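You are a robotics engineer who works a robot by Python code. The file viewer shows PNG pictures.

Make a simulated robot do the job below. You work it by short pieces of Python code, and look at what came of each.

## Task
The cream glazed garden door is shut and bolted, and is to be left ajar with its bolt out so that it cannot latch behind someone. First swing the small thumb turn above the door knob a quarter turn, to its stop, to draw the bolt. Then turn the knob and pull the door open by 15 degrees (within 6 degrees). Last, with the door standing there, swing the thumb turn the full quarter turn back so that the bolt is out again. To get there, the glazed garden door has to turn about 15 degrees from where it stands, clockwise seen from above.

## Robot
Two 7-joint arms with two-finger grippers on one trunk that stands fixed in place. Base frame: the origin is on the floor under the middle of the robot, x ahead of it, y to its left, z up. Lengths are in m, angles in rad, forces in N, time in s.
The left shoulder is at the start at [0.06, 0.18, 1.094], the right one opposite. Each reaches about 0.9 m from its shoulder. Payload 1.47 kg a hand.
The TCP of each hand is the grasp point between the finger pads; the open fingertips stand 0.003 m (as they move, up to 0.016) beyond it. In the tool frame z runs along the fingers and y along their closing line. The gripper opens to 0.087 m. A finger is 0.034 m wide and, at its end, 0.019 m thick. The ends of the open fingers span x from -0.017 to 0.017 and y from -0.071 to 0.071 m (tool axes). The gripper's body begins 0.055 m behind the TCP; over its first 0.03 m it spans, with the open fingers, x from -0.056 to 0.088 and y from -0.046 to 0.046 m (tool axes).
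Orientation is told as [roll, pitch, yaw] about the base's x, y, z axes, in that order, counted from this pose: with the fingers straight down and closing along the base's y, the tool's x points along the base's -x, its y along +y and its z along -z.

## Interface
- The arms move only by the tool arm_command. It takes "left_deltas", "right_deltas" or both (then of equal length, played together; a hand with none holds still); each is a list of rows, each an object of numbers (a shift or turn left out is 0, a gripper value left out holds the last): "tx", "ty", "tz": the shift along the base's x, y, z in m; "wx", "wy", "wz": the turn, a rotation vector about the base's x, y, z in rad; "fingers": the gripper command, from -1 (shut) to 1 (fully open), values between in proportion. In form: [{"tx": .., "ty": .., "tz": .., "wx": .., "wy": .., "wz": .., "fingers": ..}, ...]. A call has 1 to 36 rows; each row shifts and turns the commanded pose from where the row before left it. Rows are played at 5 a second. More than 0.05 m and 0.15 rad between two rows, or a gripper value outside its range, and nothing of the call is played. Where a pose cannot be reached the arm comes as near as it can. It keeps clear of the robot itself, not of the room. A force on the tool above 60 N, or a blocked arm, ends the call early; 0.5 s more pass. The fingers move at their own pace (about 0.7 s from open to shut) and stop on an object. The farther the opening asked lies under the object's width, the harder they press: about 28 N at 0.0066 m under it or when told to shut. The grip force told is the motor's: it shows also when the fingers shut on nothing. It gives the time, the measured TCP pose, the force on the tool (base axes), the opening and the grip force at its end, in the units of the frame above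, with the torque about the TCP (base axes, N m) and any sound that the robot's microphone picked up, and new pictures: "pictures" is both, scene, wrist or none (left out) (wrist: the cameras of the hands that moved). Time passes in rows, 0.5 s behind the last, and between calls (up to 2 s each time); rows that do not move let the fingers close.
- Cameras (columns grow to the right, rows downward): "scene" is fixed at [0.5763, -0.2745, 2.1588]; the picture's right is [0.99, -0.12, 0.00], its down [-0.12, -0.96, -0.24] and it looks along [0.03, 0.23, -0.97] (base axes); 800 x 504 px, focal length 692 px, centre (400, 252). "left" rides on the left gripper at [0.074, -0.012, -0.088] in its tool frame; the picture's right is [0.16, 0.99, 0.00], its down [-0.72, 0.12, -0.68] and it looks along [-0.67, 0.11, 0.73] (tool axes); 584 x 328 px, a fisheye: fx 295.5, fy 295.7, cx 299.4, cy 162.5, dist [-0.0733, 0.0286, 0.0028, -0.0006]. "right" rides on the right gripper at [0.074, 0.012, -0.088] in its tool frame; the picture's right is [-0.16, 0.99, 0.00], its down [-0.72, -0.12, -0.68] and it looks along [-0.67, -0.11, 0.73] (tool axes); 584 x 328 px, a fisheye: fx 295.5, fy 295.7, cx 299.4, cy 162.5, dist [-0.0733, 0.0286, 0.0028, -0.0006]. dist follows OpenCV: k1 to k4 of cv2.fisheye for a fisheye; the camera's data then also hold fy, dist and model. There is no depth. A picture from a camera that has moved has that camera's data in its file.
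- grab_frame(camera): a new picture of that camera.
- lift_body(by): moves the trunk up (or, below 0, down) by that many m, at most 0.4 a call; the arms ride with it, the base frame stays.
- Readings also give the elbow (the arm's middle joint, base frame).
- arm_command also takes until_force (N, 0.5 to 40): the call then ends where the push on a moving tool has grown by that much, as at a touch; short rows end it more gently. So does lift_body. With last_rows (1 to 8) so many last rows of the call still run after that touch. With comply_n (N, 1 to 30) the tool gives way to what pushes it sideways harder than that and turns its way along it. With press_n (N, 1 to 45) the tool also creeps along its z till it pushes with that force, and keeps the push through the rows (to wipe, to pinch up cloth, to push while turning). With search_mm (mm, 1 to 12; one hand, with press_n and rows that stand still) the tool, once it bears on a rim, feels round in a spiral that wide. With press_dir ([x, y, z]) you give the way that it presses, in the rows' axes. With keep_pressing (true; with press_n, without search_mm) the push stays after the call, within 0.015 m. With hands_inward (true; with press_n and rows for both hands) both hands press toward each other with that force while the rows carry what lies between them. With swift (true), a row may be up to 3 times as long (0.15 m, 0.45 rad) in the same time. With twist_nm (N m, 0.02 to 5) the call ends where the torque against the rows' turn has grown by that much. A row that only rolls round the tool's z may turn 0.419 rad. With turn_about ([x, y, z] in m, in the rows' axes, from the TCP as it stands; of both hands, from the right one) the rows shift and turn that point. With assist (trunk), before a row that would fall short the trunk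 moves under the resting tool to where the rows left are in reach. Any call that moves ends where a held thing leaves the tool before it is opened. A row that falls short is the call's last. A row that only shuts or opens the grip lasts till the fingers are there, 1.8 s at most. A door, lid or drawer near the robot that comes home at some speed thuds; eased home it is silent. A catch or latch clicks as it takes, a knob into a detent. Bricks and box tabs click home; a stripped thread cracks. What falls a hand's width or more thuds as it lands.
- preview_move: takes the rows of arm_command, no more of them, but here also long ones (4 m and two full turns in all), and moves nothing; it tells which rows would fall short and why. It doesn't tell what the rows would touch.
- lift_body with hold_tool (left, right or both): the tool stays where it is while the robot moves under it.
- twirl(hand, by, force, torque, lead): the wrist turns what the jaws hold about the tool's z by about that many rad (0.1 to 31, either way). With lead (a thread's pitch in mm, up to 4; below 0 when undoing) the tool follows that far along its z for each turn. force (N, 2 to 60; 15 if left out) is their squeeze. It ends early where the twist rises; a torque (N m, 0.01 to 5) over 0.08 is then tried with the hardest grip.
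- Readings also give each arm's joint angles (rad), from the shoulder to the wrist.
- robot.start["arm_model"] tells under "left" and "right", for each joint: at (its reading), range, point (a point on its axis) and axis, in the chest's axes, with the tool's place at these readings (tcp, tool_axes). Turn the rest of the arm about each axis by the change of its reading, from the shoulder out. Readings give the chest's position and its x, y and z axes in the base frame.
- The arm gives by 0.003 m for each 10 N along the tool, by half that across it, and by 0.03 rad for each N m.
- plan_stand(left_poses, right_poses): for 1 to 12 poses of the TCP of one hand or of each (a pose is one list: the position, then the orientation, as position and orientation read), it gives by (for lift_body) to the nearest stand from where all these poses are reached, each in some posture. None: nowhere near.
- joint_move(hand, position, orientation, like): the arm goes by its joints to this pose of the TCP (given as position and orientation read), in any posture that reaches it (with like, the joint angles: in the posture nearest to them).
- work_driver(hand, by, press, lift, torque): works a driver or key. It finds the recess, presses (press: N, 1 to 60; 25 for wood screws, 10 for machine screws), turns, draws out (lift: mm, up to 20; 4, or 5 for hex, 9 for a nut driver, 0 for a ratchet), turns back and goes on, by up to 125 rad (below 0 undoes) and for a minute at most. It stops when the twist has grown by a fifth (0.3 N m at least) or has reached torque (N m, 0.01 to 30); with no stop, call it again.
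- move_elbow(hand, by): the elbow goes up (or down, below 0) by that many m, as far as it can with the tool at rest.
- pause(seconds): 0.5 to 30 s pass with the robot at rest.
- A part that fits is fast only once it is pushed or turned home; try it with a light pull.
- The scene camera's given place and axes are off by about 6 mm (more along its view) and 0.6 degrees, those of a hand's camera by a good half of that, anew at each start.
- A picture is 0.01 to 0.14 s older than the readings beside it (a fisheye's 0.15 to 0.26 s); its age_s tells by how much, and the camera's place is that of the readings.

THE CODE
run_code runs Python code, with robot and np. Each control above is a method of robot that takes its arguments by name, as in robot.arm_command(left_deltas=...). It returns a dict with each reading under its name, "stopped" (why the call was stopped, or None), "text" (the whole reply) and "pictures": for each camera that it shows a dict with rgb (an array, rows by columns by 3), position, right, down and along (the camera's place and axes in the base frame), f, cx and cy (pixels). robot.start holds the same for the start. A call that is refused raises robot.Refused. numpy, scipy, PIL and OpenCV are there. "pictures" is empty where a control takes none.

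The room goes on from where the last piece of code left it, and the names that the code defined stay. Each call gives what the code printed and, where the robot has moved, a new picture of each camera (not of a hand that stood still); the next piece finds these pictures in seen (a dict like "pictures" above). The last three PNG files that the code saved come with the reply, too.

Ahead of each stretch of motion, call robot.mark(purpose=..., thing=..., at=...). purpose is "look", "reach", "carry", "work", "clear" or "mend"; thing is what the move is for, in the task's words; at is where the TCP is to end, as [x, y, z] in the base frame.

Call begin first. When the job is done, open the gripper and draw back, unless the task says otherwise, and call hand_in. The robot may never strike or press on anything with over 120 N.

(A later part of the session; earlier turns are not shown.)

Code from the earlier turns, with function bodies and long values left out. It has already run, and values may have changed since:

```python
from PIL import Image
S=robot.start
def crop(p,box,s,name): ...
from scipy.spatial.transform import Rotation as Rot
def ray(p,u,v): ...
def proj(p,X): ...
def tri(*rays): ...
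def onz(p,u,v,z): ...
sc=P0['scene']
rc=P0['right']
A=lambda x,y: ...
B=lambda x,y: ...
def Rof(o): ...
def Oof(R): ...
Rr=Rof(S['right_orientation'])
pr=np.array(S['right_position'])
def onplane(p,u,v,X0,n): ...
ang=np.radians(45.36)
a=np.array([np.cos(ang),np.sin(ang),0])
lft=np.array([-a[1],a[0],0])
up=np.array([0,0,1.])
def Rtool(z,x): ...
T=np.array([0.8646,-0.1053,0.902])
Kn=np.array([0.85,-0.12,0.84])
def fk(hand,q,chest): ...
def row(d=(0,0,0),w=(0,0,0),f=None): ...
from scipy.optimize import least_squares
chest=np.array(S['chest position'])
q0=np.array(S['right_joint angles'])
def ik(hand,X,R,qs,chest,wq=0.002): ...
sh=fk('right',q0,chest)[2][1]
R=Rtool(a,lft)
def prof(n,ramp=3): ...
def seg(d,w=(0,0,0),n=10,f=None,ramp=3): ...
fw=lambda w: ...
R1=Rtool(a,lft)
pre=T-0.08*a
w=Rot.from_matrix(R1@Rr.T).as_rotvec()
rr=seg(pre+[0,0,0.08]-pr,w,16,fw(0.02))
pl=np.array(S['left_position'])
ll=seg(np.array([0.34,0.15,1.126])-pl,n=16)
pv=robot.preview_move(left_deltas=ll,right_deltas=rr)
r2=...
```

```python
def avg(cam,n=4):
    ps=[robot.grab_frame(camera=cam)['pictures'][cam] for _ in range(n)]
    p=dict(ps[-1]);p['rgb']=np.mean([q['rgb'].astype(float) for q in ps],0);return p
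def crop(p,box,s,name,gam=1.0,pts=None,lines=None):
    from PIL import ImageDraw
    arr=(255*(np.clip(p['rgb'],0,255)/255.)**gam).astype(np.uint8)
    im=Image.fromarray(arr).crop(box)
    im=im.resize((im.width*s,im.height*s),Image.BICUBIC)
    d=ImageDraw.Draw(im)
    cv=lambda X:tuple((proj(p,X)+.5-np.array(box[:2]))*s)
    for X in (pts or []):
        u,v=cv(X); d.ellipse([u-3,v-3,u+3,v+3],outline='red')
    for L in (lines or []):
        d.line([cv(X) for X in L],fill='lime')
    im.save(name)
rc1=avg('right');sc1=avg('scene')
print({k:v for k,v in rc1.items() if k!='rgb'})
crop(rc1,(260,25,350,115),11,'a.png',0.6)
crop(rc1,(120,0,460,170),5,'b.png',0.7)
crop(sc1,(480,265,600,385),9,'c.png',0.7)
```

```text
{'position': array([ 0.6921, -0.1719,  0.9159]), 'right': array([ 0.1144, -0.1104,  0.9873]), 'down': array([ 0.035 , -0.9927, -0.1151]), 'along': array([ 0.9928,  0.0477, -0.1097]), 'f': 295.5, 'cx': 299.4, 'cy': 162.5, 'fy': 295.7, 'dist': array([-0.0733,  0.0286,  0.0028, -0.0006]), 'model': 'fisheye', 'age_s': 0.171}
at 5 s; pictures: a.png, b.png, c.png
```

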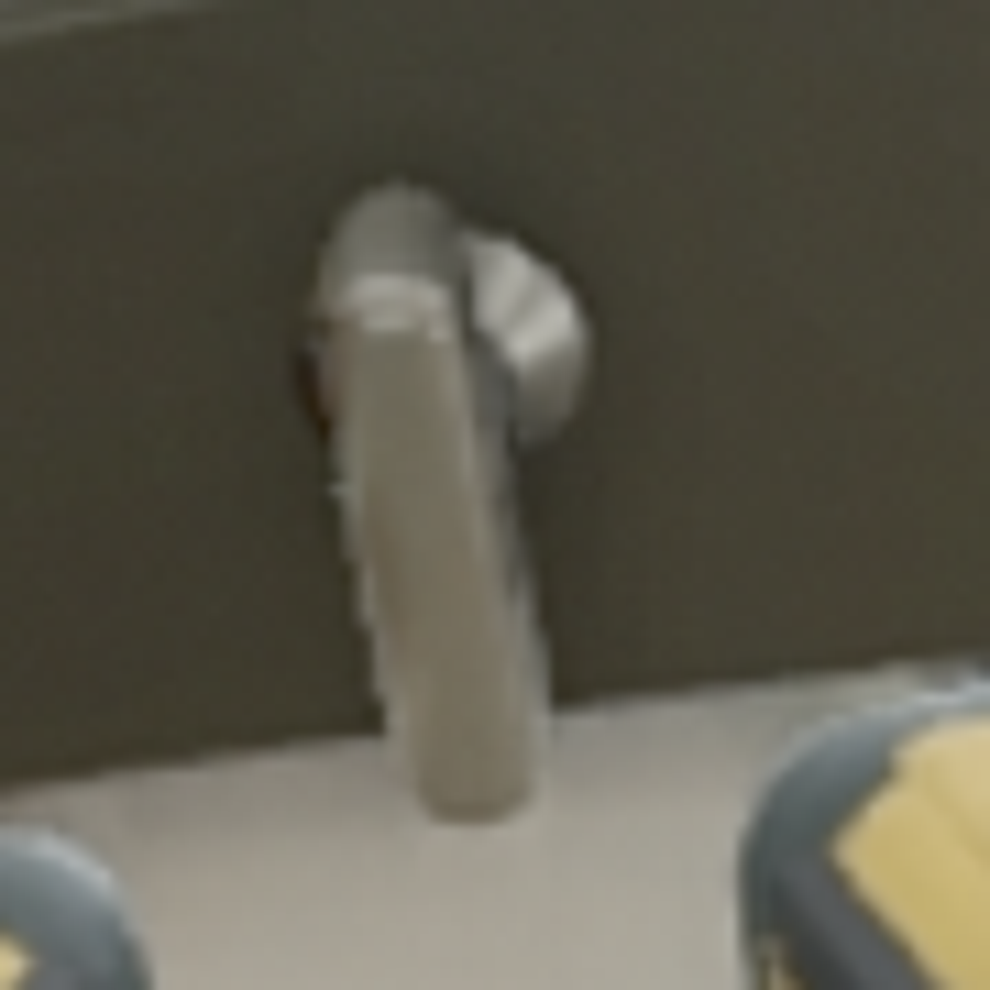

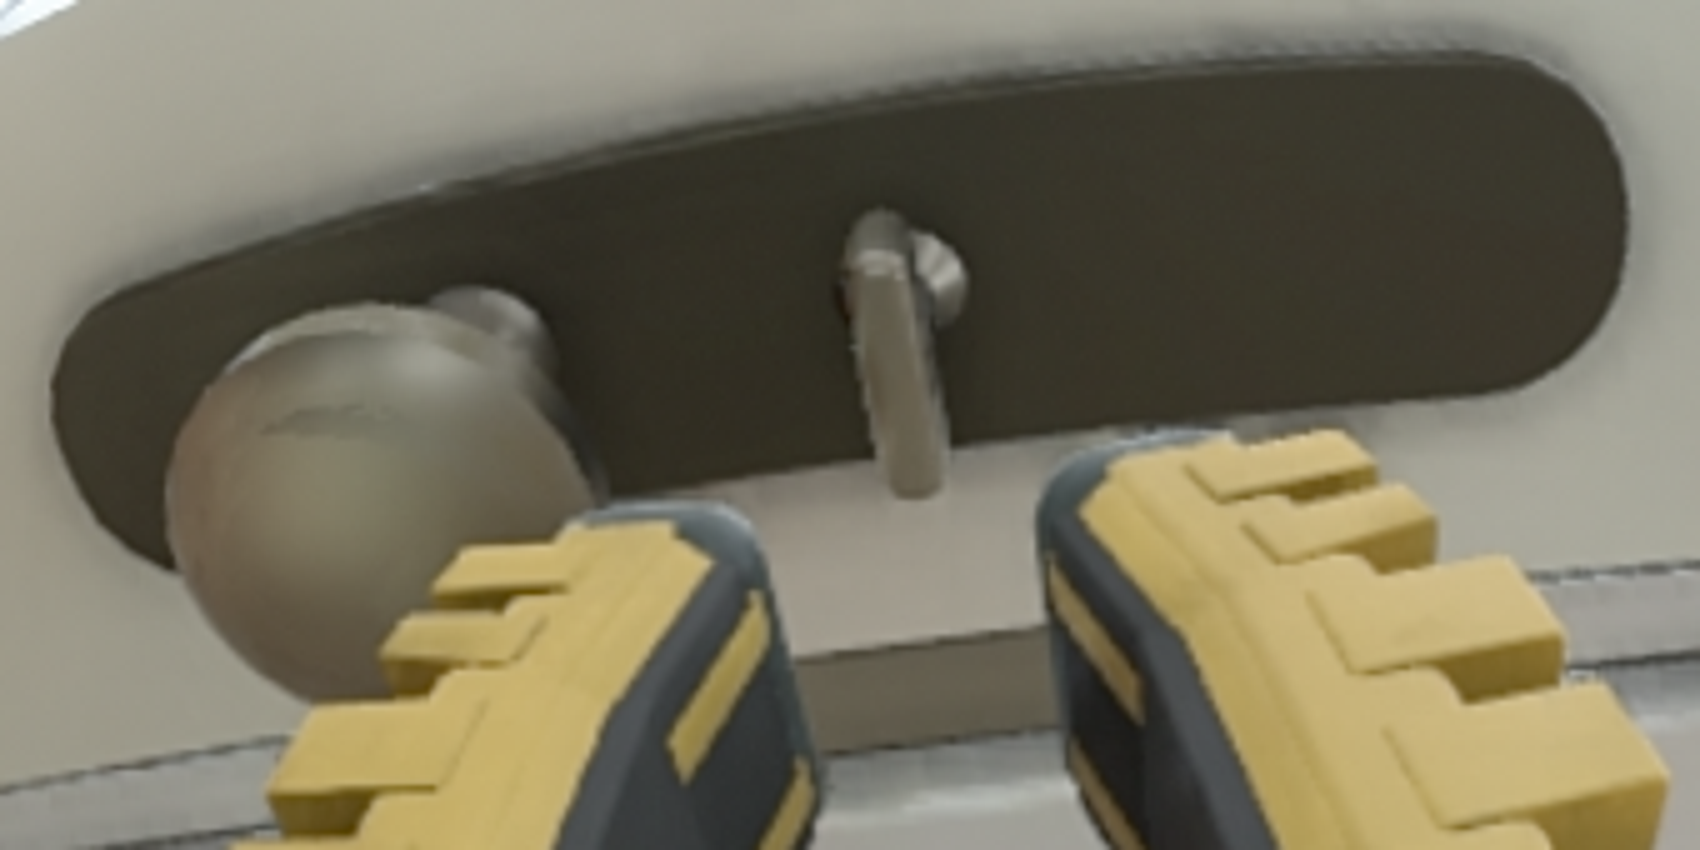

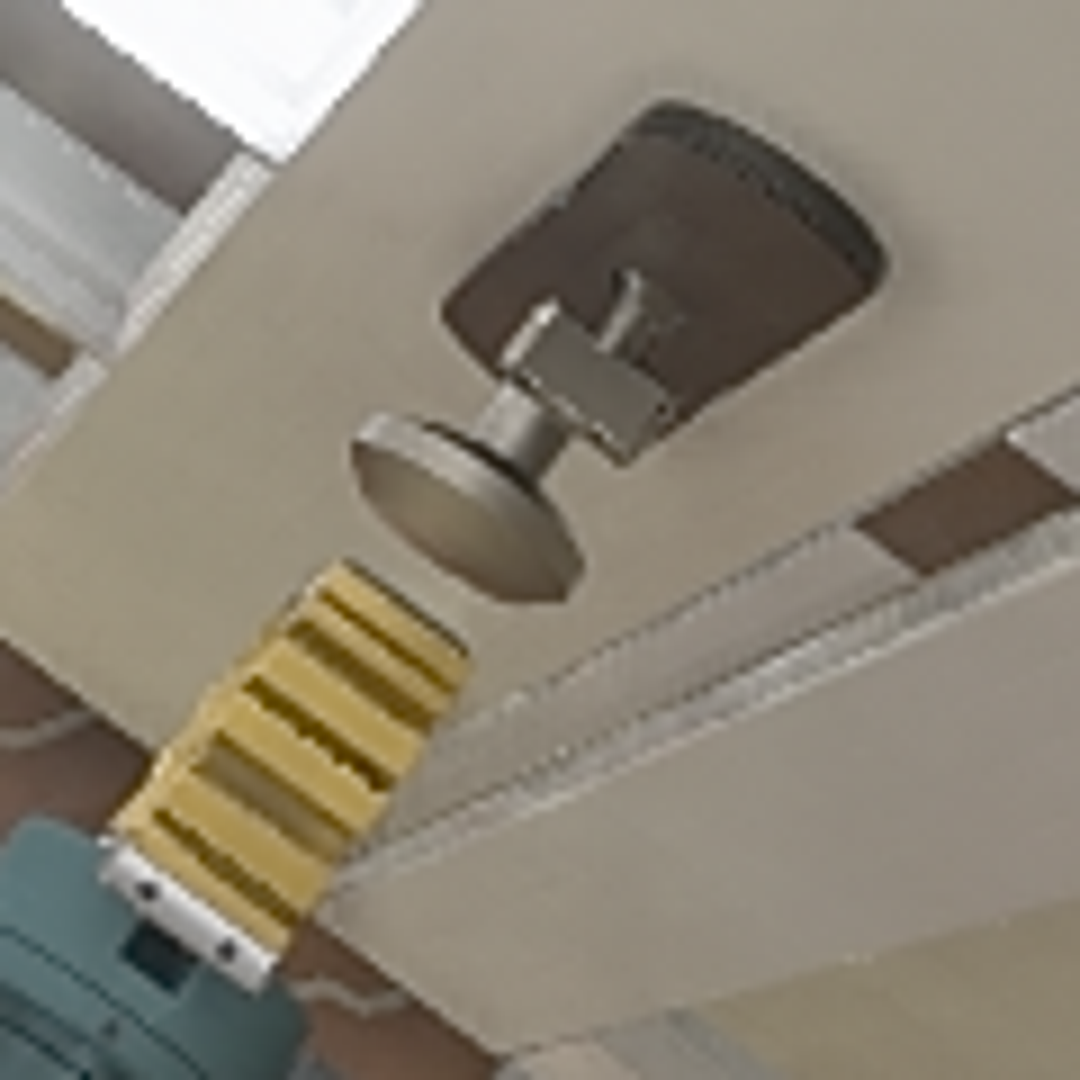

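```python
p1=np.array(r2['right_position']);Rm=Rof(r2['right_orientation'])
D=np.c_[lft,a,up]
dc=lambda X:(D.T@(np.array(X)-p1))*1000
dw=lambda l,aa,z:p1+D@np.array([l,aa,z])/1000
A1=lambda x,y:(260+x/11-.5,25+y/11-.5)
B1=lambda x,y:(120+x/5-.5,y/5-.5)
C1=lambda x,y:(480+x/9-.5,265+y/9-.5)
def show(nm,*rs):
    X,e=tri(*rs);print(nm,dc(X).round(1),(np.array(e)*1000).round(1))
show('blade front left',ray(rc1,*A1(392,300)),ray(sc1,*C1(503,368)))
show('blade back left',ray(rc1,*A1(400,190)),ray(sc1,*C1(548,300)))
show('blade front right',ray(rc1,*A1(475,822)),ray(sc1,*C1(622,466)))
show('thumb base',ray(rc1,*A1(445,350)),ray(sc1,*C1(648,297)))
show('thumb base hand',ray(rc1,*A1(445,350)),ray(rc,*B(520,535)))
show('blade front right hand',ray(rc1,*A1(475,822)),ray(rc,*B(382,510)))
show('blade front left hand',ray(rc1,*A1(392,300)),ray(rc,*B(480,422)))
show('blade back left hand',ray(rc1,*A1(400,190)),ray(rc,*B(533,468)))
show('plate top',ray(rc1,*B1(1628,225)),ray(sc1,*C1(778,172)))
show('finger tip upper corner',ray(rc1,*B1(1235,435)),ray(sc1,*C1(342,565)))
show('finger base upper corner',ray(rc1,480,244),ray(sc1,*C1(118,830)))
for uv in [(1235,435),(1340,432),(1378,465),(1408,484),(1438,515),(1510,558),(1563,635),(1610,682),(1668,778),(1040,505),(1085,512),(465,548),(433,590),(410,617),(380,655),(312,708),(270,792),(712,565),(757,560)]:
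    X=onplane(rc1,*B1(*uv),p1+Rm[:,0]*0.017,Rm[:,0]); print(uv,dc(X).round(1))
for uv,z in [((342,565),22),((470,658),22),((118,830),33),((280,955),33)]:
    print('finger scene',dc(onz(sc1,*C1(*uv),p1[2]+z/1000)).round(1))
for uv in [(503,368),(548,300),(622,466),(678,405),(648,297)]:
    print('blade scene',dc(onz(sc1,*C1(*uv),p1[2]-0.001)).round(1))
for uv in [(350,445),(368,415),(565,600),(586,570)]:
    print('knob scene',dc(onz(sc1,*C1(*uv),p1[2]-0.06)).round(1))
for aa in (60,65):
  Q=np.array([dc(onplane(rc1,*B1(*uv),dw(0,aa,0),a)) for uv in [(165,505),(185,420),(230,365),(360,330),(480,352),(550,430),(592,505),(190,595),(240,660),(300,700)]])
  s=least_squares(lambda c:np.hypot(Q[:,0]-c[0],Q[:,2]-c[1])-c[2],[0,-60,27]);print(aa,s.x,s.fun.round(1))
```

```text
blade front left [14.7 71.3 -0.6] [0.2 0.2]
blade back left [15.2 88.2 -0.3] [0. 0.]
blade front right [-16.4  69.5  -1.1] [0.3 0.3]
thumb base [ -0.5 101.2  -0.2] [0. 0.]
thumb base hand [ -0.8 104.2  -0.5] [0.9 0.9]
blade front right hand [-16.1  70.7  -1.2] [1.2 1.2]
blade front left hand [16.2 70.1 -0.5] [0.8 0.8]
blade back left hand [15.  91.  -0.5] [0.7 0.7]
plate top [  0.2 105.4 108.6] [1.1 1.1]
finger tip upper corner [19.  12.3 29.2] [0.3 0.3]
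finger base upper corner [ 23.2 -60.5  42.7] [1.8 1.8]
(1235, 435) [16.9 16.7 29.9]
(1340, 432) [16.9 15.7 38.6]
(1378, 465) [16.9  9.9 40.3]
(1408, 484) [16.9  6.7 41.9]
(1438, 515) [16.9  2.  42.9]
(1510, 558) [16.9 -4.4 46.6]
(1563, 635) [ 16.9 -13.8  47.3]
(1610, 682) [ 16.9 -19.2  48.8]
(1668, 778) [ 16.9 -28.5  49.2]
(1040, 505) [16.9  8.9 13.2]
(1085, 512) [16.9  7.1 16.5]
(465, 548) [ 17.1  15.8 -35.4]
(433, 590) [ 17.1   9.8 -36.8]
(410, 617) [ 17.1   6.3 -37.9]
(380, 655) [ 17.1   1.4 -39.2]
(312, 708) [ 17.1  -4.2 -43.6]
(270, 792) [ 17.2 -13.9 -44.1]
(712, 565) [ 17.    6.5 -12.2]
(757, 560) [17.   6.3 -8.6]
finger scene [18.4 13.7 22. ]
finger scene [-12.3  14.1  22. ]
finger scene [ 23.6 -57.4  33. ]
finger scene [-15.3 -57.8  33. ]
blade scene [14.5 71.3 -1. ]
blade scene [15.3 88.4 -1. ]
blade scene [-16.2  69.6  -1. ]
blade scene [-18.1  86.8  -1. ]
blade scene [ -0.6 101.4  -1. ]
knob scene [ 27.4  52.6 -60. ]
knob scene [ 28.1  60.2 -60. ]
knob scene [-27.7  53.4 -60. ]
knob scene [-27.6  61.4 -60. ]
60 [ -4.4018 -67.3001  29.5589] [-0.2 -0.2  0.1 -0.3  1.3 -0.7 -0.3 -0.2  0.2  0.3]
65 [ -7.1114 -69.982   30.5586] [-0.2 -0.2  0.1 -0.3  1.3 -0.7 -0.3 -0.2  0.2  0.3]
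at 5 s; pictures: none, as the robot has not moved
```

```python
crop(sc1,(485,320,540,380),18,'a.png',0.9)
crop(rc1,(320,75,500,275),6,'b.png',0.9)
crop(rc1,(120,85,300,285),6,'c.png',0.9)
```

```text
at 5 s; pictures: a.png, b.png, c.png
```

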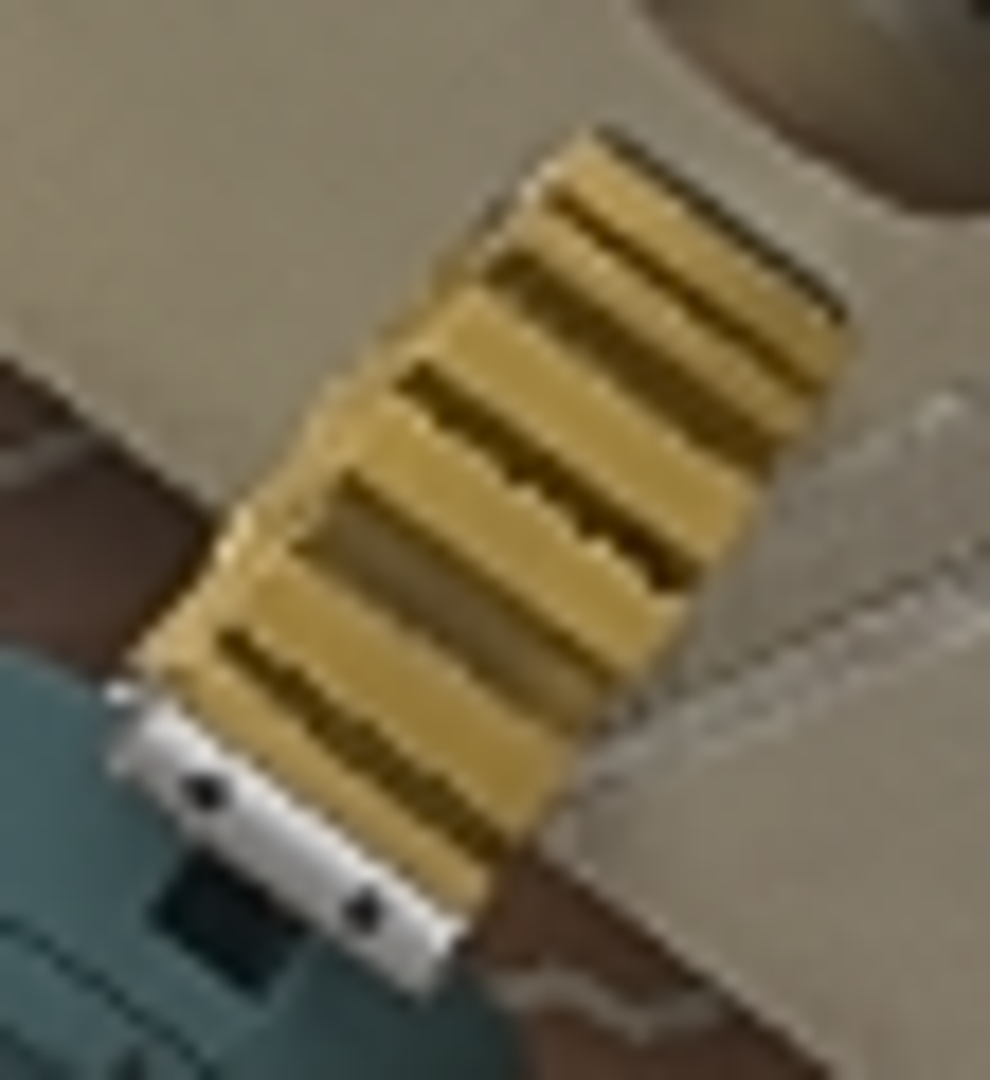

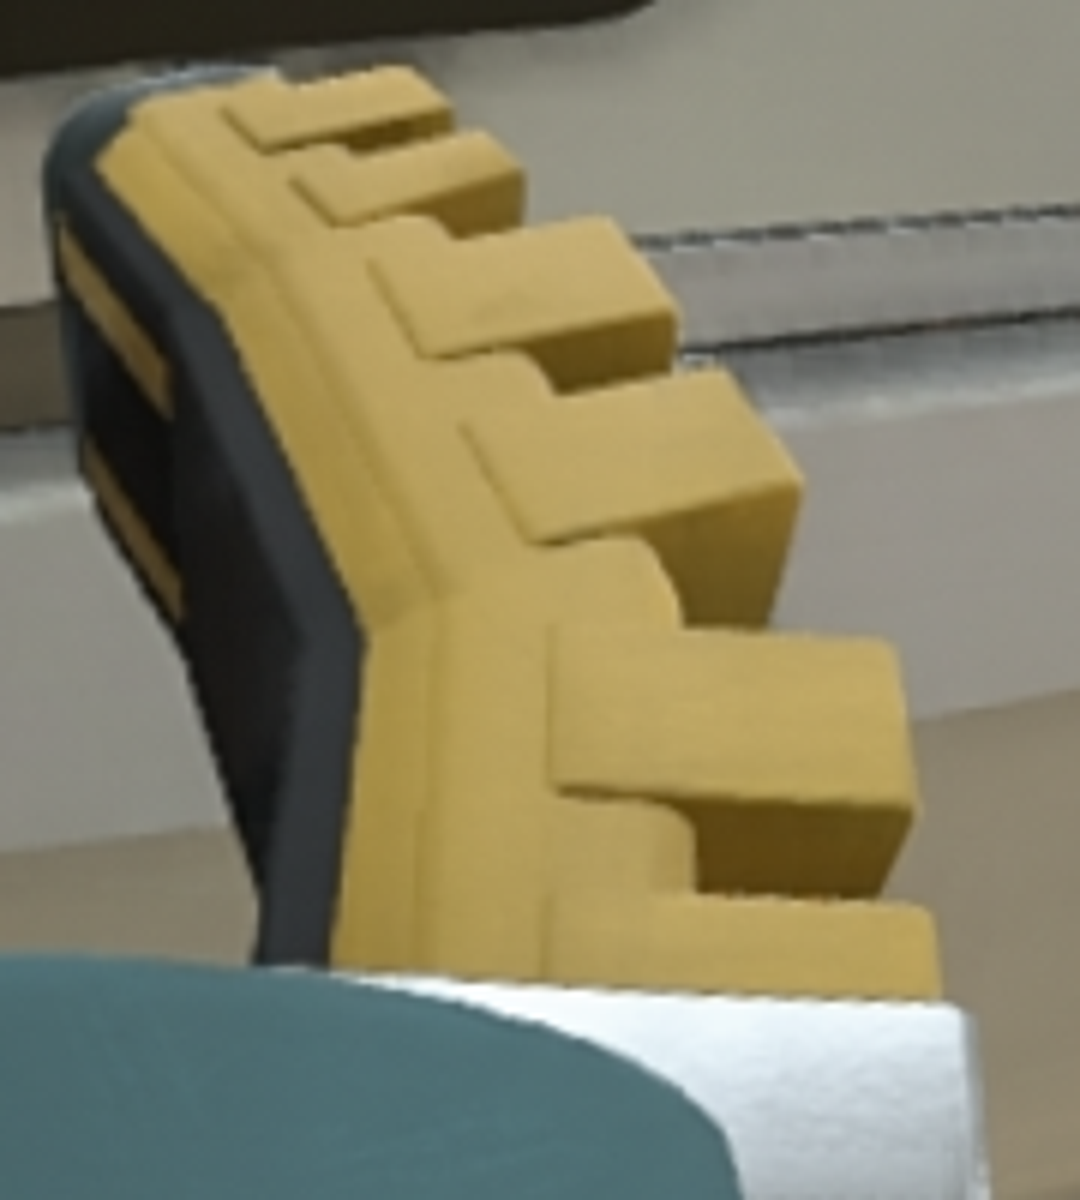

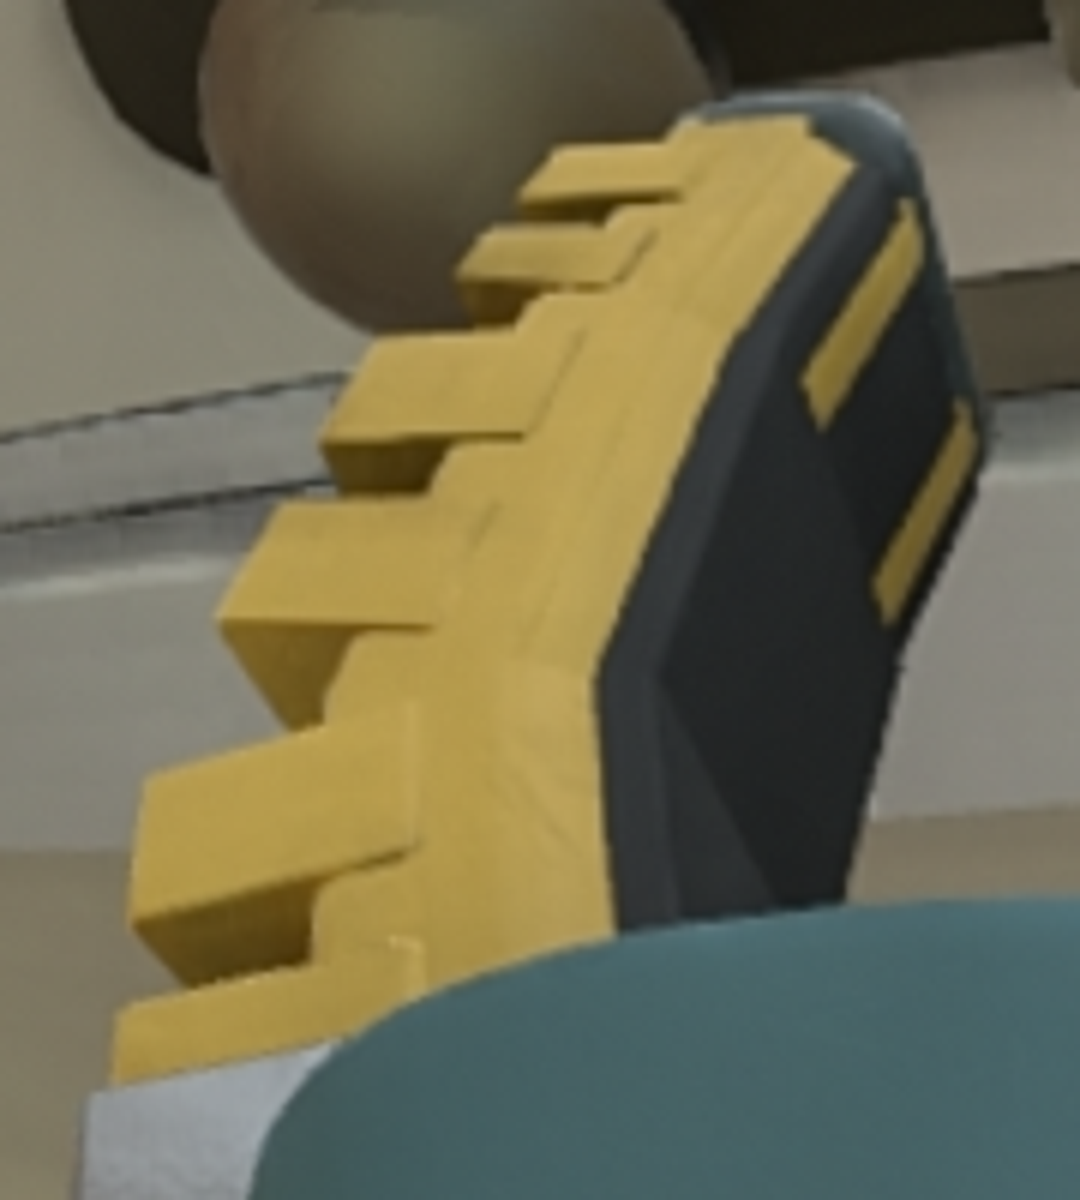

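```python
crop(sc,(395,312,475,440),9,'a.png',1.2)
crop(rc,(358,102,422,174),15,'b.png',0.7)
crop(rc1,(145,48,255,150),10,'c.png',0.6)
```

```text
at 5 s; pictures: a.png, b.png, c.png
```

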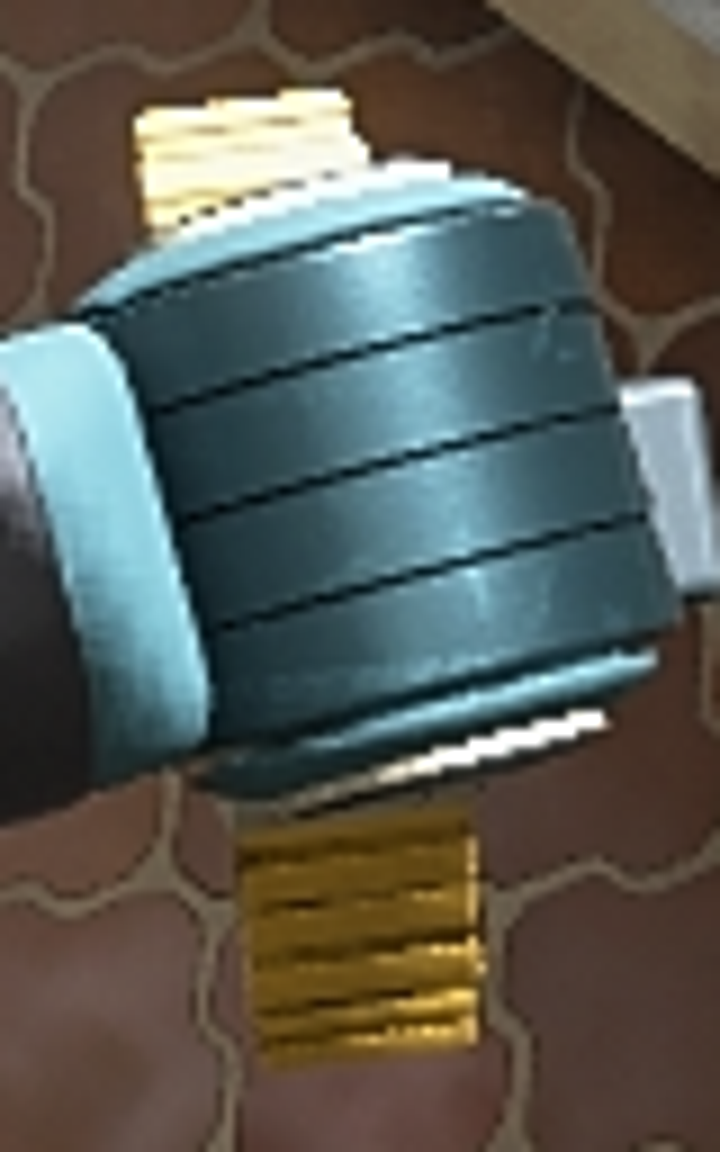

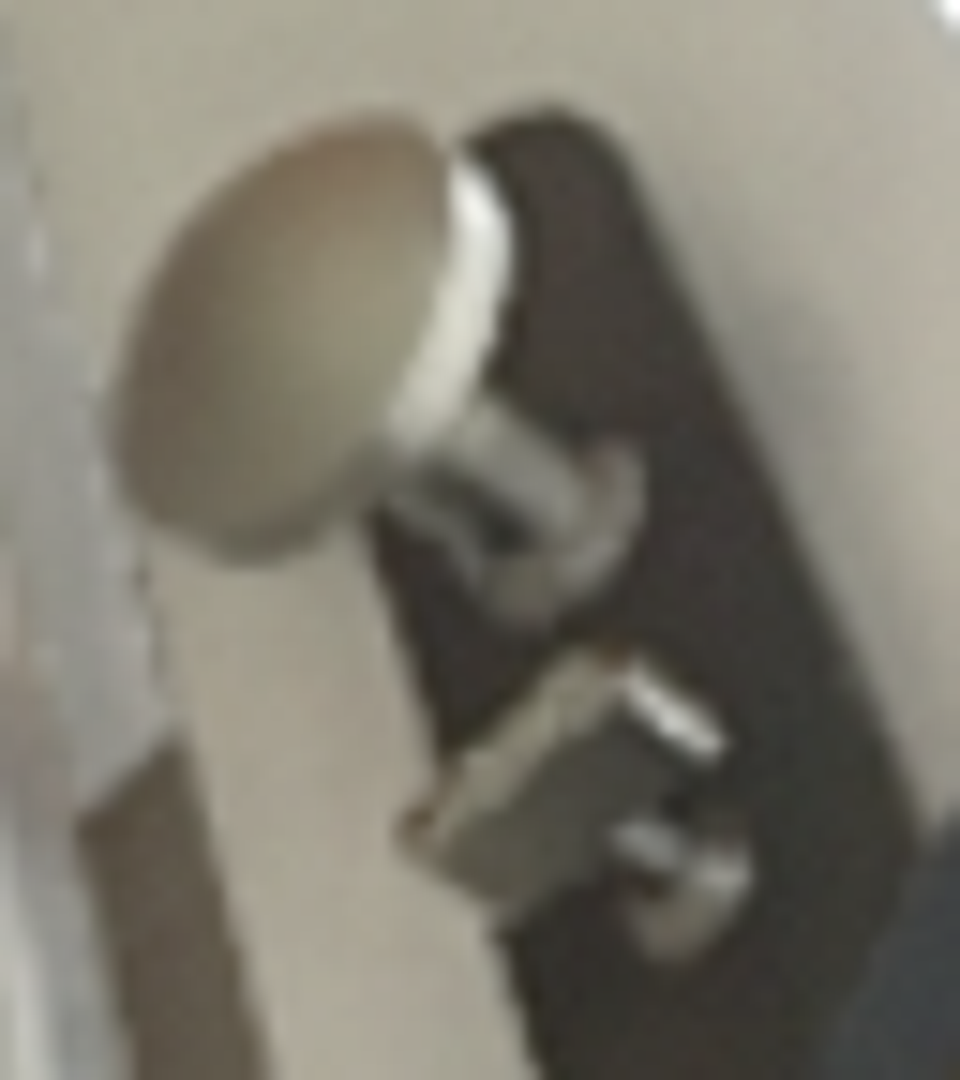

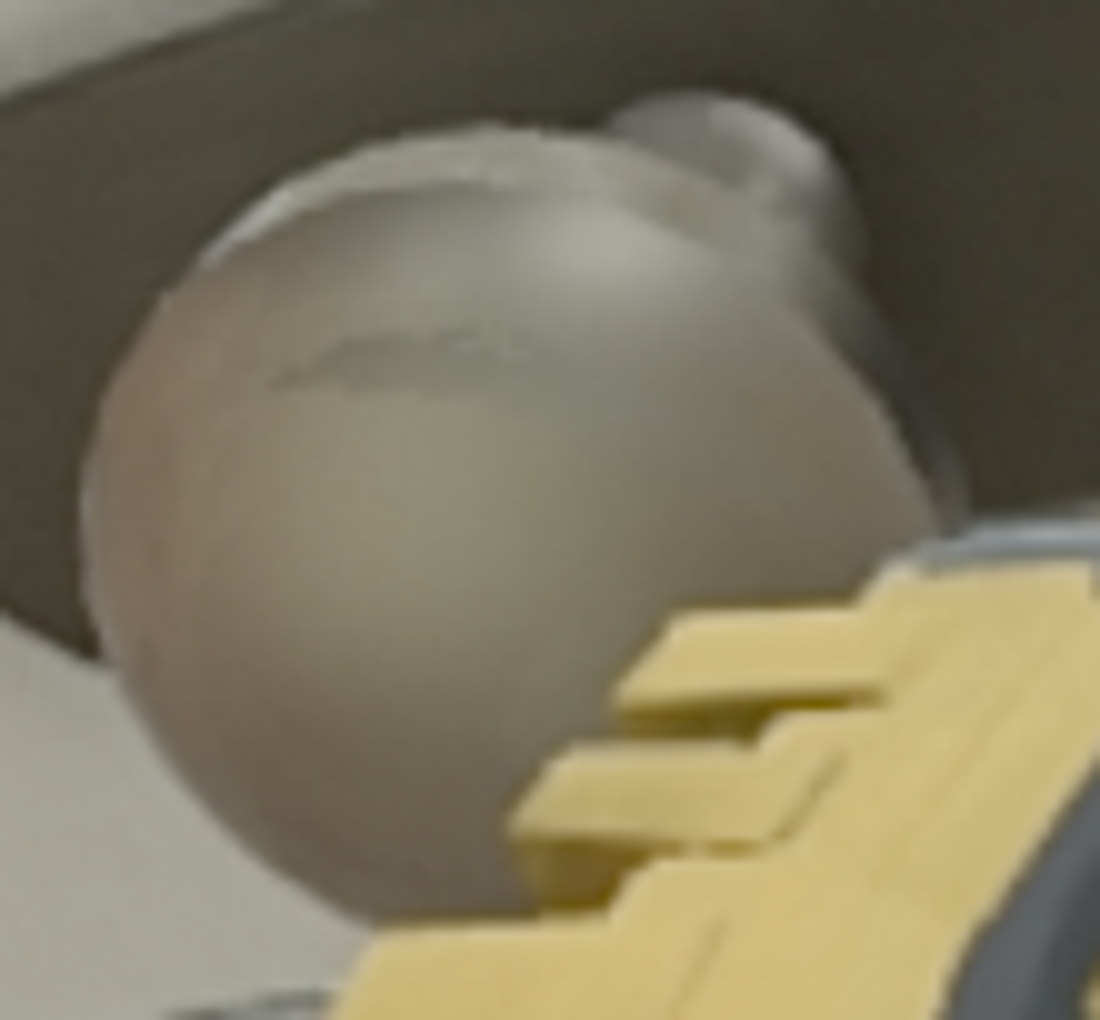

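```python
cv=lambda o,s:(lambda x,y:np.array([o[0]+x/s-.5,o[1]+y/s-.5]))
U=cv((320,75),6);L=cv((120,85),6);SF=cv((485,320),18);S0=cv((395,312),9);K0=cv((358,102),15);K1=cv((145,48),10)
upx=[U(*q) for q in [(412,68),(452,106),(486,130),(526,170),(610,217),(678,310),(728,369),(803,483),(893,642),(916,808),(932,905),(942,998)]]
lpx=[L(*q) for q in [(558,147),(518,198),(490,228),(455,274),(376,338),(320,441),(280,502),(217,619),(146,778),(131,922),(120,1008),(111,1086)]]
sl=[SF(*q) for q in [(585,140),(560,183),(540,202),(512,246),(480,282),(418,362),(392,385),(345,470),(288,545),(232,622),(210,645),(175,705)]]
sr=[SF(*q) for q in [(858,335),(835,385),(820,405),(795,445),(765,485),(707,567),(685,597),(632,672),(575,748),(515,838),(492,870),(468,918)]]
def corr(p,e):  # e: 3 shift (mm, camera axes), 3 rot (deg, camera axes)
    M=np.c_[p['right'],p['down'],p['along']];q=dict(p)
    q['position']=p['position']+M@e[:3]/1000
    M2=M@Rot.from_rotvec(np.radians(e[3:6])).as_matrix()
    q['right'],q['down'],q['along']=M2.T
    return q
k1f=[K1(*q) for q in [(82,520),(105,400),(165,300),(270,225),(450,185),(600,200),(740,260),(850,370),(930,500),(105,660),(170,770),(260,865),(360,922)]]
k1b=[K1(*q) for q in [(280,185),(380,138),(490,123),(600,133),(880,330),(950,450)]]
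k0f=[K0(*q) for q in [(108,440),(135,320),(200,205),(290,135),(380,110),(440,150),(448,240),(420,350),(135,515)]]
k0b=[K0(*q) for q in [(500,195),(512,260),(485,360),(430,440),(330,540),(260,567)]]
ksf=[C1(*q) for q in [(350,447),(385,446),(450,468),(510,510),(555,560),(566,598)]]
ksb=[C1(*q) for q in [(372,414),(410,420),(470,445),(530,487),(575,540),(586,570)]]
def res(x):
    es,eh=x[:6],x[6:12];wf=x[12];ribs=x[13:37].reshape(12,2);oy,oz=x[37:39]
    l0,z0,af,ab,hl,ap,zk,ak,ak2,Rk=x[39:49]
    s=corr(sc,es);h1=corr(rc1,eh);h0=corr(rc,eh)
    r=[es[:3]/[4,4,8],es[3:]/.4,eh[:3]/[2.5,2.5,4],eh[3:]/.25]
    tw=lambda v:p1+Rm@np.array(v)/1000
    t0=lambda v:pr+Rr@np.array(v)/1000
    for i,(y,z) in enumerate(ribs):
        r+=[(proj(h1,tw([wf,y,z]))-upx[i])/1.5,(proj(h1,tw([wf,-y,z]))-lpx[i])/1.5,(proj(s,tw([wf,y,z]))-sl[i])/.8,(proj(s,tw([-wf,y,z]))-sr[i])/.8]
    r+=[(proj(s,t0([wf,oy,oz]))-S0(133,115))/1.,(proj(s,t0([-wf,oy,oz]))-S0(350,88))/1.,(proj(s,t0([wf,-oy,oz]))-S0(265,1065))/1.,(proj(s,t0([-wf,-oy,oz]))-S0(478,1043))/1.]
    r+=[(proj(h0,t0([wf,oy,oz]))-cv((360,80),5)(740,185))/1.5,(proj(h0,t0([wf,-oy,oz]))-cv((95,120),5)(88,225))/1.5]
    for X,o1,o2,o3 in [(dw(l0+hl,af,z0),A1(392,300),C1(503,368),K0(590,650)),(dw(l0+hl,ab,z0),A1(400,190),C1(550,300),K0(725,735)),(dw(l0-hl,af,z0),A1(475,822),C1(624,464),K0(400,840)),(dw(l0,ap,z0),A1(445,350),C1(648,297),K0(690,895))]:
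        r+=[(proj(h1,X)-o1)/1.,(proj(s,X)-o2)/.6,(proj(h0,X)-o3)/1.2]
    for cam,pp,aa in [(h1,k1f,ak),(h1,k1b,ak2),(h0,k0f,ak),(h0,k0b,ak2),(s,ksf,ak),(s,ksb,ak2)]:
        for q in pp:
            def g(q):
                Q=dc(onplane(cam,*q,dw(0,aa,0),a));return np.hypot(Q[0]-l0,Q[2]-zk)-Rk
            q=np.array(q);g0=g(q);gr=np.hypot(g(q+[.1,0])-g0,g(q+[0,.1])-g0)/.1
            r.append([g0/gr/(.6 if cam is s else 1.2)])
    return np.concatenate(r)
x0=np.r_[np.zeros(12),17,np.c_[np.linspace(36,46,12),np.linspace(12,-60,12)].ravel(),76,-14,-1,-.5,70,88,16,102,-63,53,61,28]
sol=least_squares(res,x0);x=sol.x
sd=np.sqrt(np.diag(np.linalg.inv(sol.jac.T@sol.jac)))
print('rms',np.sqrt(np.mean(sol.fun**2)));print('scene',x[:6],'hand',x[6:12],sd[6:12]);print('w',x[12]);print(x[13:37].reshape(12,2).round(1).tolist());print(x[37:39])
print(dict(zip('l0,z0,af,ab,hl,ap,zk,ak,ak2,Rk'.split(','),x[39:].round(1))),sd[39:])
h1=corr(rc1,x[6:12])
for q in [U(260,66),U(130,90),U(48,160),U(62,225),U(165,375),L(760,95),L(880,100),L(905,205),L(805,380)]:
    print([ (Rm.T@(onplane(h1,*q,p1+Rm[:,0]*xx,Rm[:,0])-p1)*1000).round(1) for xx in (0.016,0.013)])
print([dc(onplane(h1,*A1(*q),dw(0,x[41]+2,0),a)) for q in [(352,550),(505,550)]])
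```

```text
rms 0.3941317423789852
scene [-0.717  -1.427  -4.0239 -0.0892  0.1768  0.2654] hand [-1.1586  1.8683  4.2348 -0.0301 -0.1739 -0.0476] [0.2446 0.7419 0.908  0.1532 0.1096 0.0978]
w 16.832432059196417
[[34.8, 11.0], [36.1, 5.5], [37.4, 2.5], [38.5, -2.3], [42.1, -7.9], [42.8, -17.2], [43.9, -21.8], [44.7, -30.7], [45.3, -41.0], [42.8, -49.8], [41.8, -54.3], [40.8, -58.5]]
[ 74.6616 -15.7752]
{'l0': np.float64(-5.0), 'z0': np.float64(-3.0), 'af': np.float64(71.7), 'ab': np.float64(90.2), 'hl': np.float64(16.0), 'ap': np.float64(103.3), 'zk': np.float64(-66.6), 'ak': np.float64(56.0), 'ak2': np.float64(63.4), 'Rk': np.float64(28.1)} [0.4424 0.3718 1.1106 1.368  0.3547 1.3765 0.6221 1.0818 1.1298 0.2911]
[array([16. , 25.5, 14.1]), array([13. , 26.3, 19.5])]
[array([16. , 16.8, 12.7]), array([13. , 17.1, 18. ])]
[array([16. , 10.9,  5.2]), array([13. , 11. , 10.1])]
[array([16. , 11.2, -2.1]), array([13. , 11.2,  2.4])]
[array([ 16. ,  15.2, -16.7]), array([ 13. ,  15.5, -13. ])]
[array([ 16. , -20.9,  14.5]), array([ 13. , -22.6,  20. ])]
[array([ 16. , -12.3,  11.3]), array([ 13. , -13.5,  16.5])]
[array([16. , -9.6, -1.5]), array([ 13. , -10.6,   3.1])]
[array([ 16. , -13.7, -16.5]), array([ 13. , -14.9, -12.7])]
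[array([-3.8356, 73.7441, -7.6138]), array([-5.1537, 73.7441,  0.5678])]
at 5 s; pictures: none, as the robot has not moved
```

```python
ES,EH=x[:6].copy(),x[6:12].copy()
ribs=x[13:37].reshape(12,2).copy()
l0,z0,af,ab,hl,ap,zk,ak,ak2,Rk=x[39:49]
def fpts(wd):
    pr_=np.vstack([[26,15],ribs]); out=[]
    for i in range(len(pr_)-1):
        for t in np.linspace(0,1,4):
            y,z=pr_[i]*(1-t)+pr_[i+1]*t
            y=y+(wd-21.8)/2*np.clip((z+55)/65,0,2)
            for xx in np.linspace(-17,17,9): out+=[(xx,y,z),(xx,-y,z)]
    return np.array(out)/1000
kp=np.array([(Rk*np.sin(t),ak-10*np.cos(t)) for t in np.linspace(0,np.pi/2,30)]+[(Rk,v) for v in np.linspace(ak,ak2,8)]+[(r_,ak2+(Rk-r_)*.3) for r_ in np.linspace(Rk,9,15)])
def kclear(P,R,wd):
    Q=(D.T@((fpts(wd)@R.T+P)-p1).T).T*1000
    rr_=np.hypot(Q[:,0]-l0,Q[:,2]-zk);aa=Q[:,1]
    d=np.hypot(rr_[:,None]-kp[:,0],aa[:,None]-kp[:,1]).min(1)
    ins=(rr_<Rk)&(aa>ak-10*np.sqrt(np.clip(1-(rr_/Rk)**2,0,1)))&(aa<ak2+(Rk-rr_)*.3)
    return round(float(np.where(ins,-d,d).min()),1)
rv=lambda v:Rot.from_rotvec(v).as_matrix()
for th in (0,10,15,20,25):
  for dd in (6,8.5):
    t=np.radians(th);zt=a*np.cos(t)-up*np.sin(t);Rg=Rtool(zt,lft);Cp=dw(l0,af+dd,z0);Pg=Cp-0.010*zt
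    print(th,dd,'open',kclear(Pg,Rg,18),kclear(Pg-0.012*a,Rg,18),'turn',[kclear(Cp+rv(-a*s)@(Pg-Cp),rv(-a*s)@Rg,8) for s in np.radians([0,15,30,45,60,75,90])])
```

```text
0 6 open -5.5 -0.8 turn [-2.1, -4.3, -5.2, 0.9, 10.1, 19.4, 28.8]
0 8.5 open -5.5 -1.7 turn [-2.7, -4.8, -5.3, 0.7, 10.2, 19.8, 29.3]
10 6 open -0.4 2.4 turn [2.6, 0.6, -1.0, 2.6, 10.0, 18.3, 27.0]
10 8.5 open -1.4 1.8 turn [2.1, -0.2, -1.8, 2.2, 10.0, 18.4, 27.3]
15 6 open 2.6 3.5 turn [5.7, 3.7, 1.6, 4.0, 10.1, 17.8, 26.1]
15 8.5 open 1.8 3.5 turn [4.8, 2.7, 0.8, 3.5, 10.0, 17.9, 26.4]
20 6 open 4.5 4.4 turn [8.6, 6.5, 3.8, 5.3, 10.3, 17.4, 25.5]
20 8.5 open 4.5 4.3 turn [7.9, 5.8, 3.4, 5.0, 10.3, 17.5, 25.6]
25 6 open 5.5 5.9 turn [10.3, 8.1, 5.3, 6.2, 10.6, 17.2, 24.6]
25 8.5 open 6.0 5.4 turn [10.3, 8.2, 5.3, 6.2, 10.6, 17.1, 24.6]
at 5 s; pictures: none, as the robot has not moved
```

```python
t=np.radians(20);zt=a*np.cos(t)-up*np.sin(t);Rg=Rtool(zt,lft);Cp=dw(l0,af+8,z0);Pg=Cp-0.010*zt
Pw=Pg-0.020*a+0.003*up
w=Rot.from_matrix(Rg@Rm.T).as_rotvec()
print([kclear(p1+(Pw-p1)*s,rv(w*s)@Rm,21) for s in np.linspace(0,1,9)])
rows=seg(Pw-p1,w,7,fw(0.017),2)
def rowsR(P,C,ax,angs):
    out=[]
    for s in angs:
        P2=C+rv(ax*s)@(P-C);out.append(row(P2-P,ax*s));P=P2
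    return out
pv=robot.preview_move(right_deltas=rows+[row(Pg-Pw)]+rowsR(Pg,Cp,-a,[0.14]*12));print(pv['text'])
def st(r):
    print('stopped',r['stopped'],'| t',r['time'],'| pos',r['right_position'],dc(r['right_position']).round(1),'| ori',r['right_orientation'],'| F(l,a,z)',(D.T@np.array(r['right_force'])).round(1),'| M(l,a,z)',(D.T@np.array(r['right_wrist_torque'])).round(2),'| w',r['right_gripper_width'],r['right_grasp_force'],'| q',r['right_joint angles'])
    print('\n'.join(l for l in r['text'].split('\n') if not l.startswith(('left','right_','chest','trunk','time'))))
if 'every row' in pv['text']:
    robot.mark(purpose='reach',thing='thumb turn',at=[float(v) for v in Pg])
    r3=robot.arm_command(right_deltas=rows);st(r3)
    rc2=corr(avg('right'),EH)
    box=lambda:[[dw(l0+s1*hl,aa,z0+s2*4) for s1,s2 in [(1,1),(1,-1),(-1,-1),(-1,1),(1,1)]] for aa in (af,ab)]
    circ=lambda:[[dw(l0+Rk*np.cos(u),ak,zk+Rk*np.sin(u)) for u in np.linspace(0,6.29,40)]]
    crop(rc2,(80,20,440,240),4,'a.png',0.7,lines=box()+circ())
```

```text
[39.6, 35.0, 30.5, 26.1, 22.0, 18.1, 14.4, 11.0, 8.2]
every row is in reach
stopped None | t 7.1 | pos [0.8468, -0.1285, 0.9062] [-3.9 51.7  2.3] | ori [1.22, -0.001, -0.774] | F(l,a,z) [ 0.3  0.6 -0.3] | M(l,a,z) [-0.01  0.04  0.  ] | w 0.0182 4.8 | q [0.302, 1.21, 0.429, 0.866, 0.702, 0.552, -0.171]
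right joints allow a turn about the tool's z of: [3.316, -3.491]
at 7 s; pictures: scene, right, a.png
```

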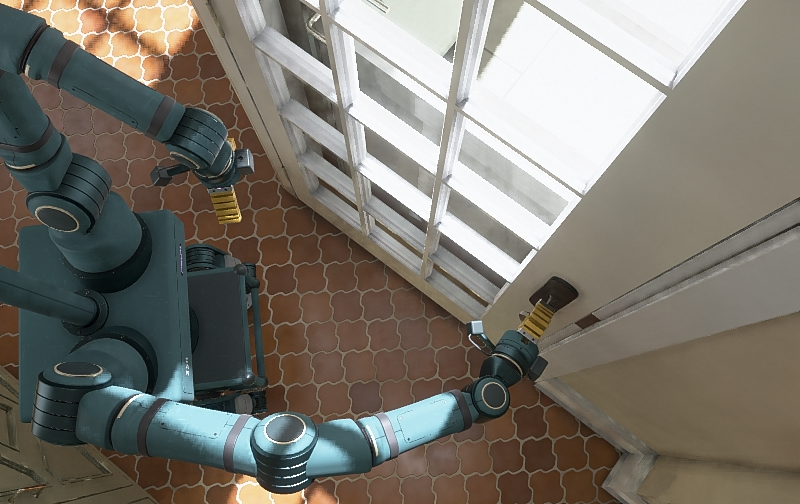

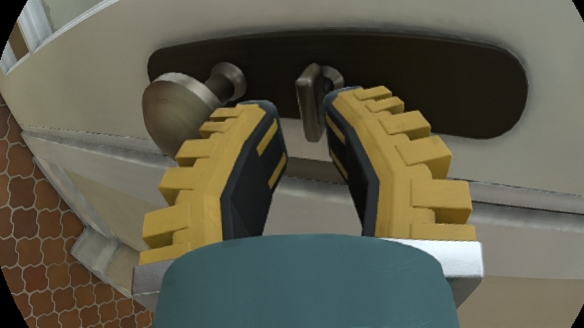

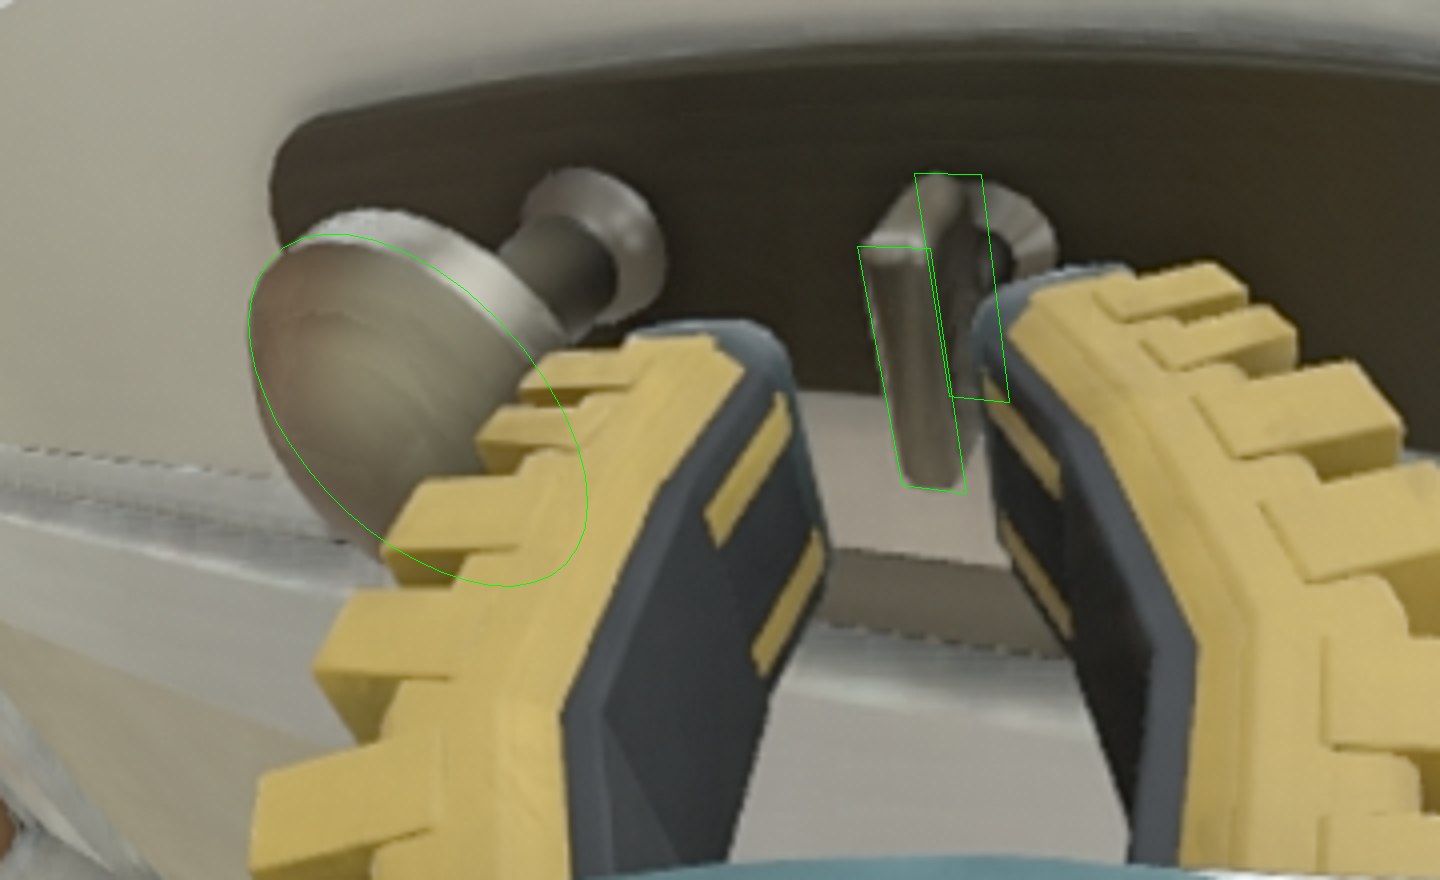

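```python
pc=np.array(r3['right_position'])
rows=seg(Pg-pc,n=4,ramp=1)+[row(),row(f=-1)]
r4=robot.arm_command(right_deltas=rows);st(r4)
rc3=corr(avg('right'),EH)
crop(rc3,(80,20,440,240),4,'a.png',0.7,lines=box()+circ())
```

```text
stopped None | t 8.9 | pos [0.8592, -0.1186, 0.9018] [-5.7 67.5 -2.1] | ori [1.221, 0.001, -0.774] | F(l,a,z) [ 1.8 -6.4  0.4] | M(l,a,z) [-0.11  0.04  0.  ] | w 0.0032 29.0 | q [0.257, 1.265, 0.398, 0.754, 0.684, 0.585, -0.122]
right joints allow a turn about the tool's z of: [3.316, -3.491]
at 9 s; pictures: scene, right, a.png
```

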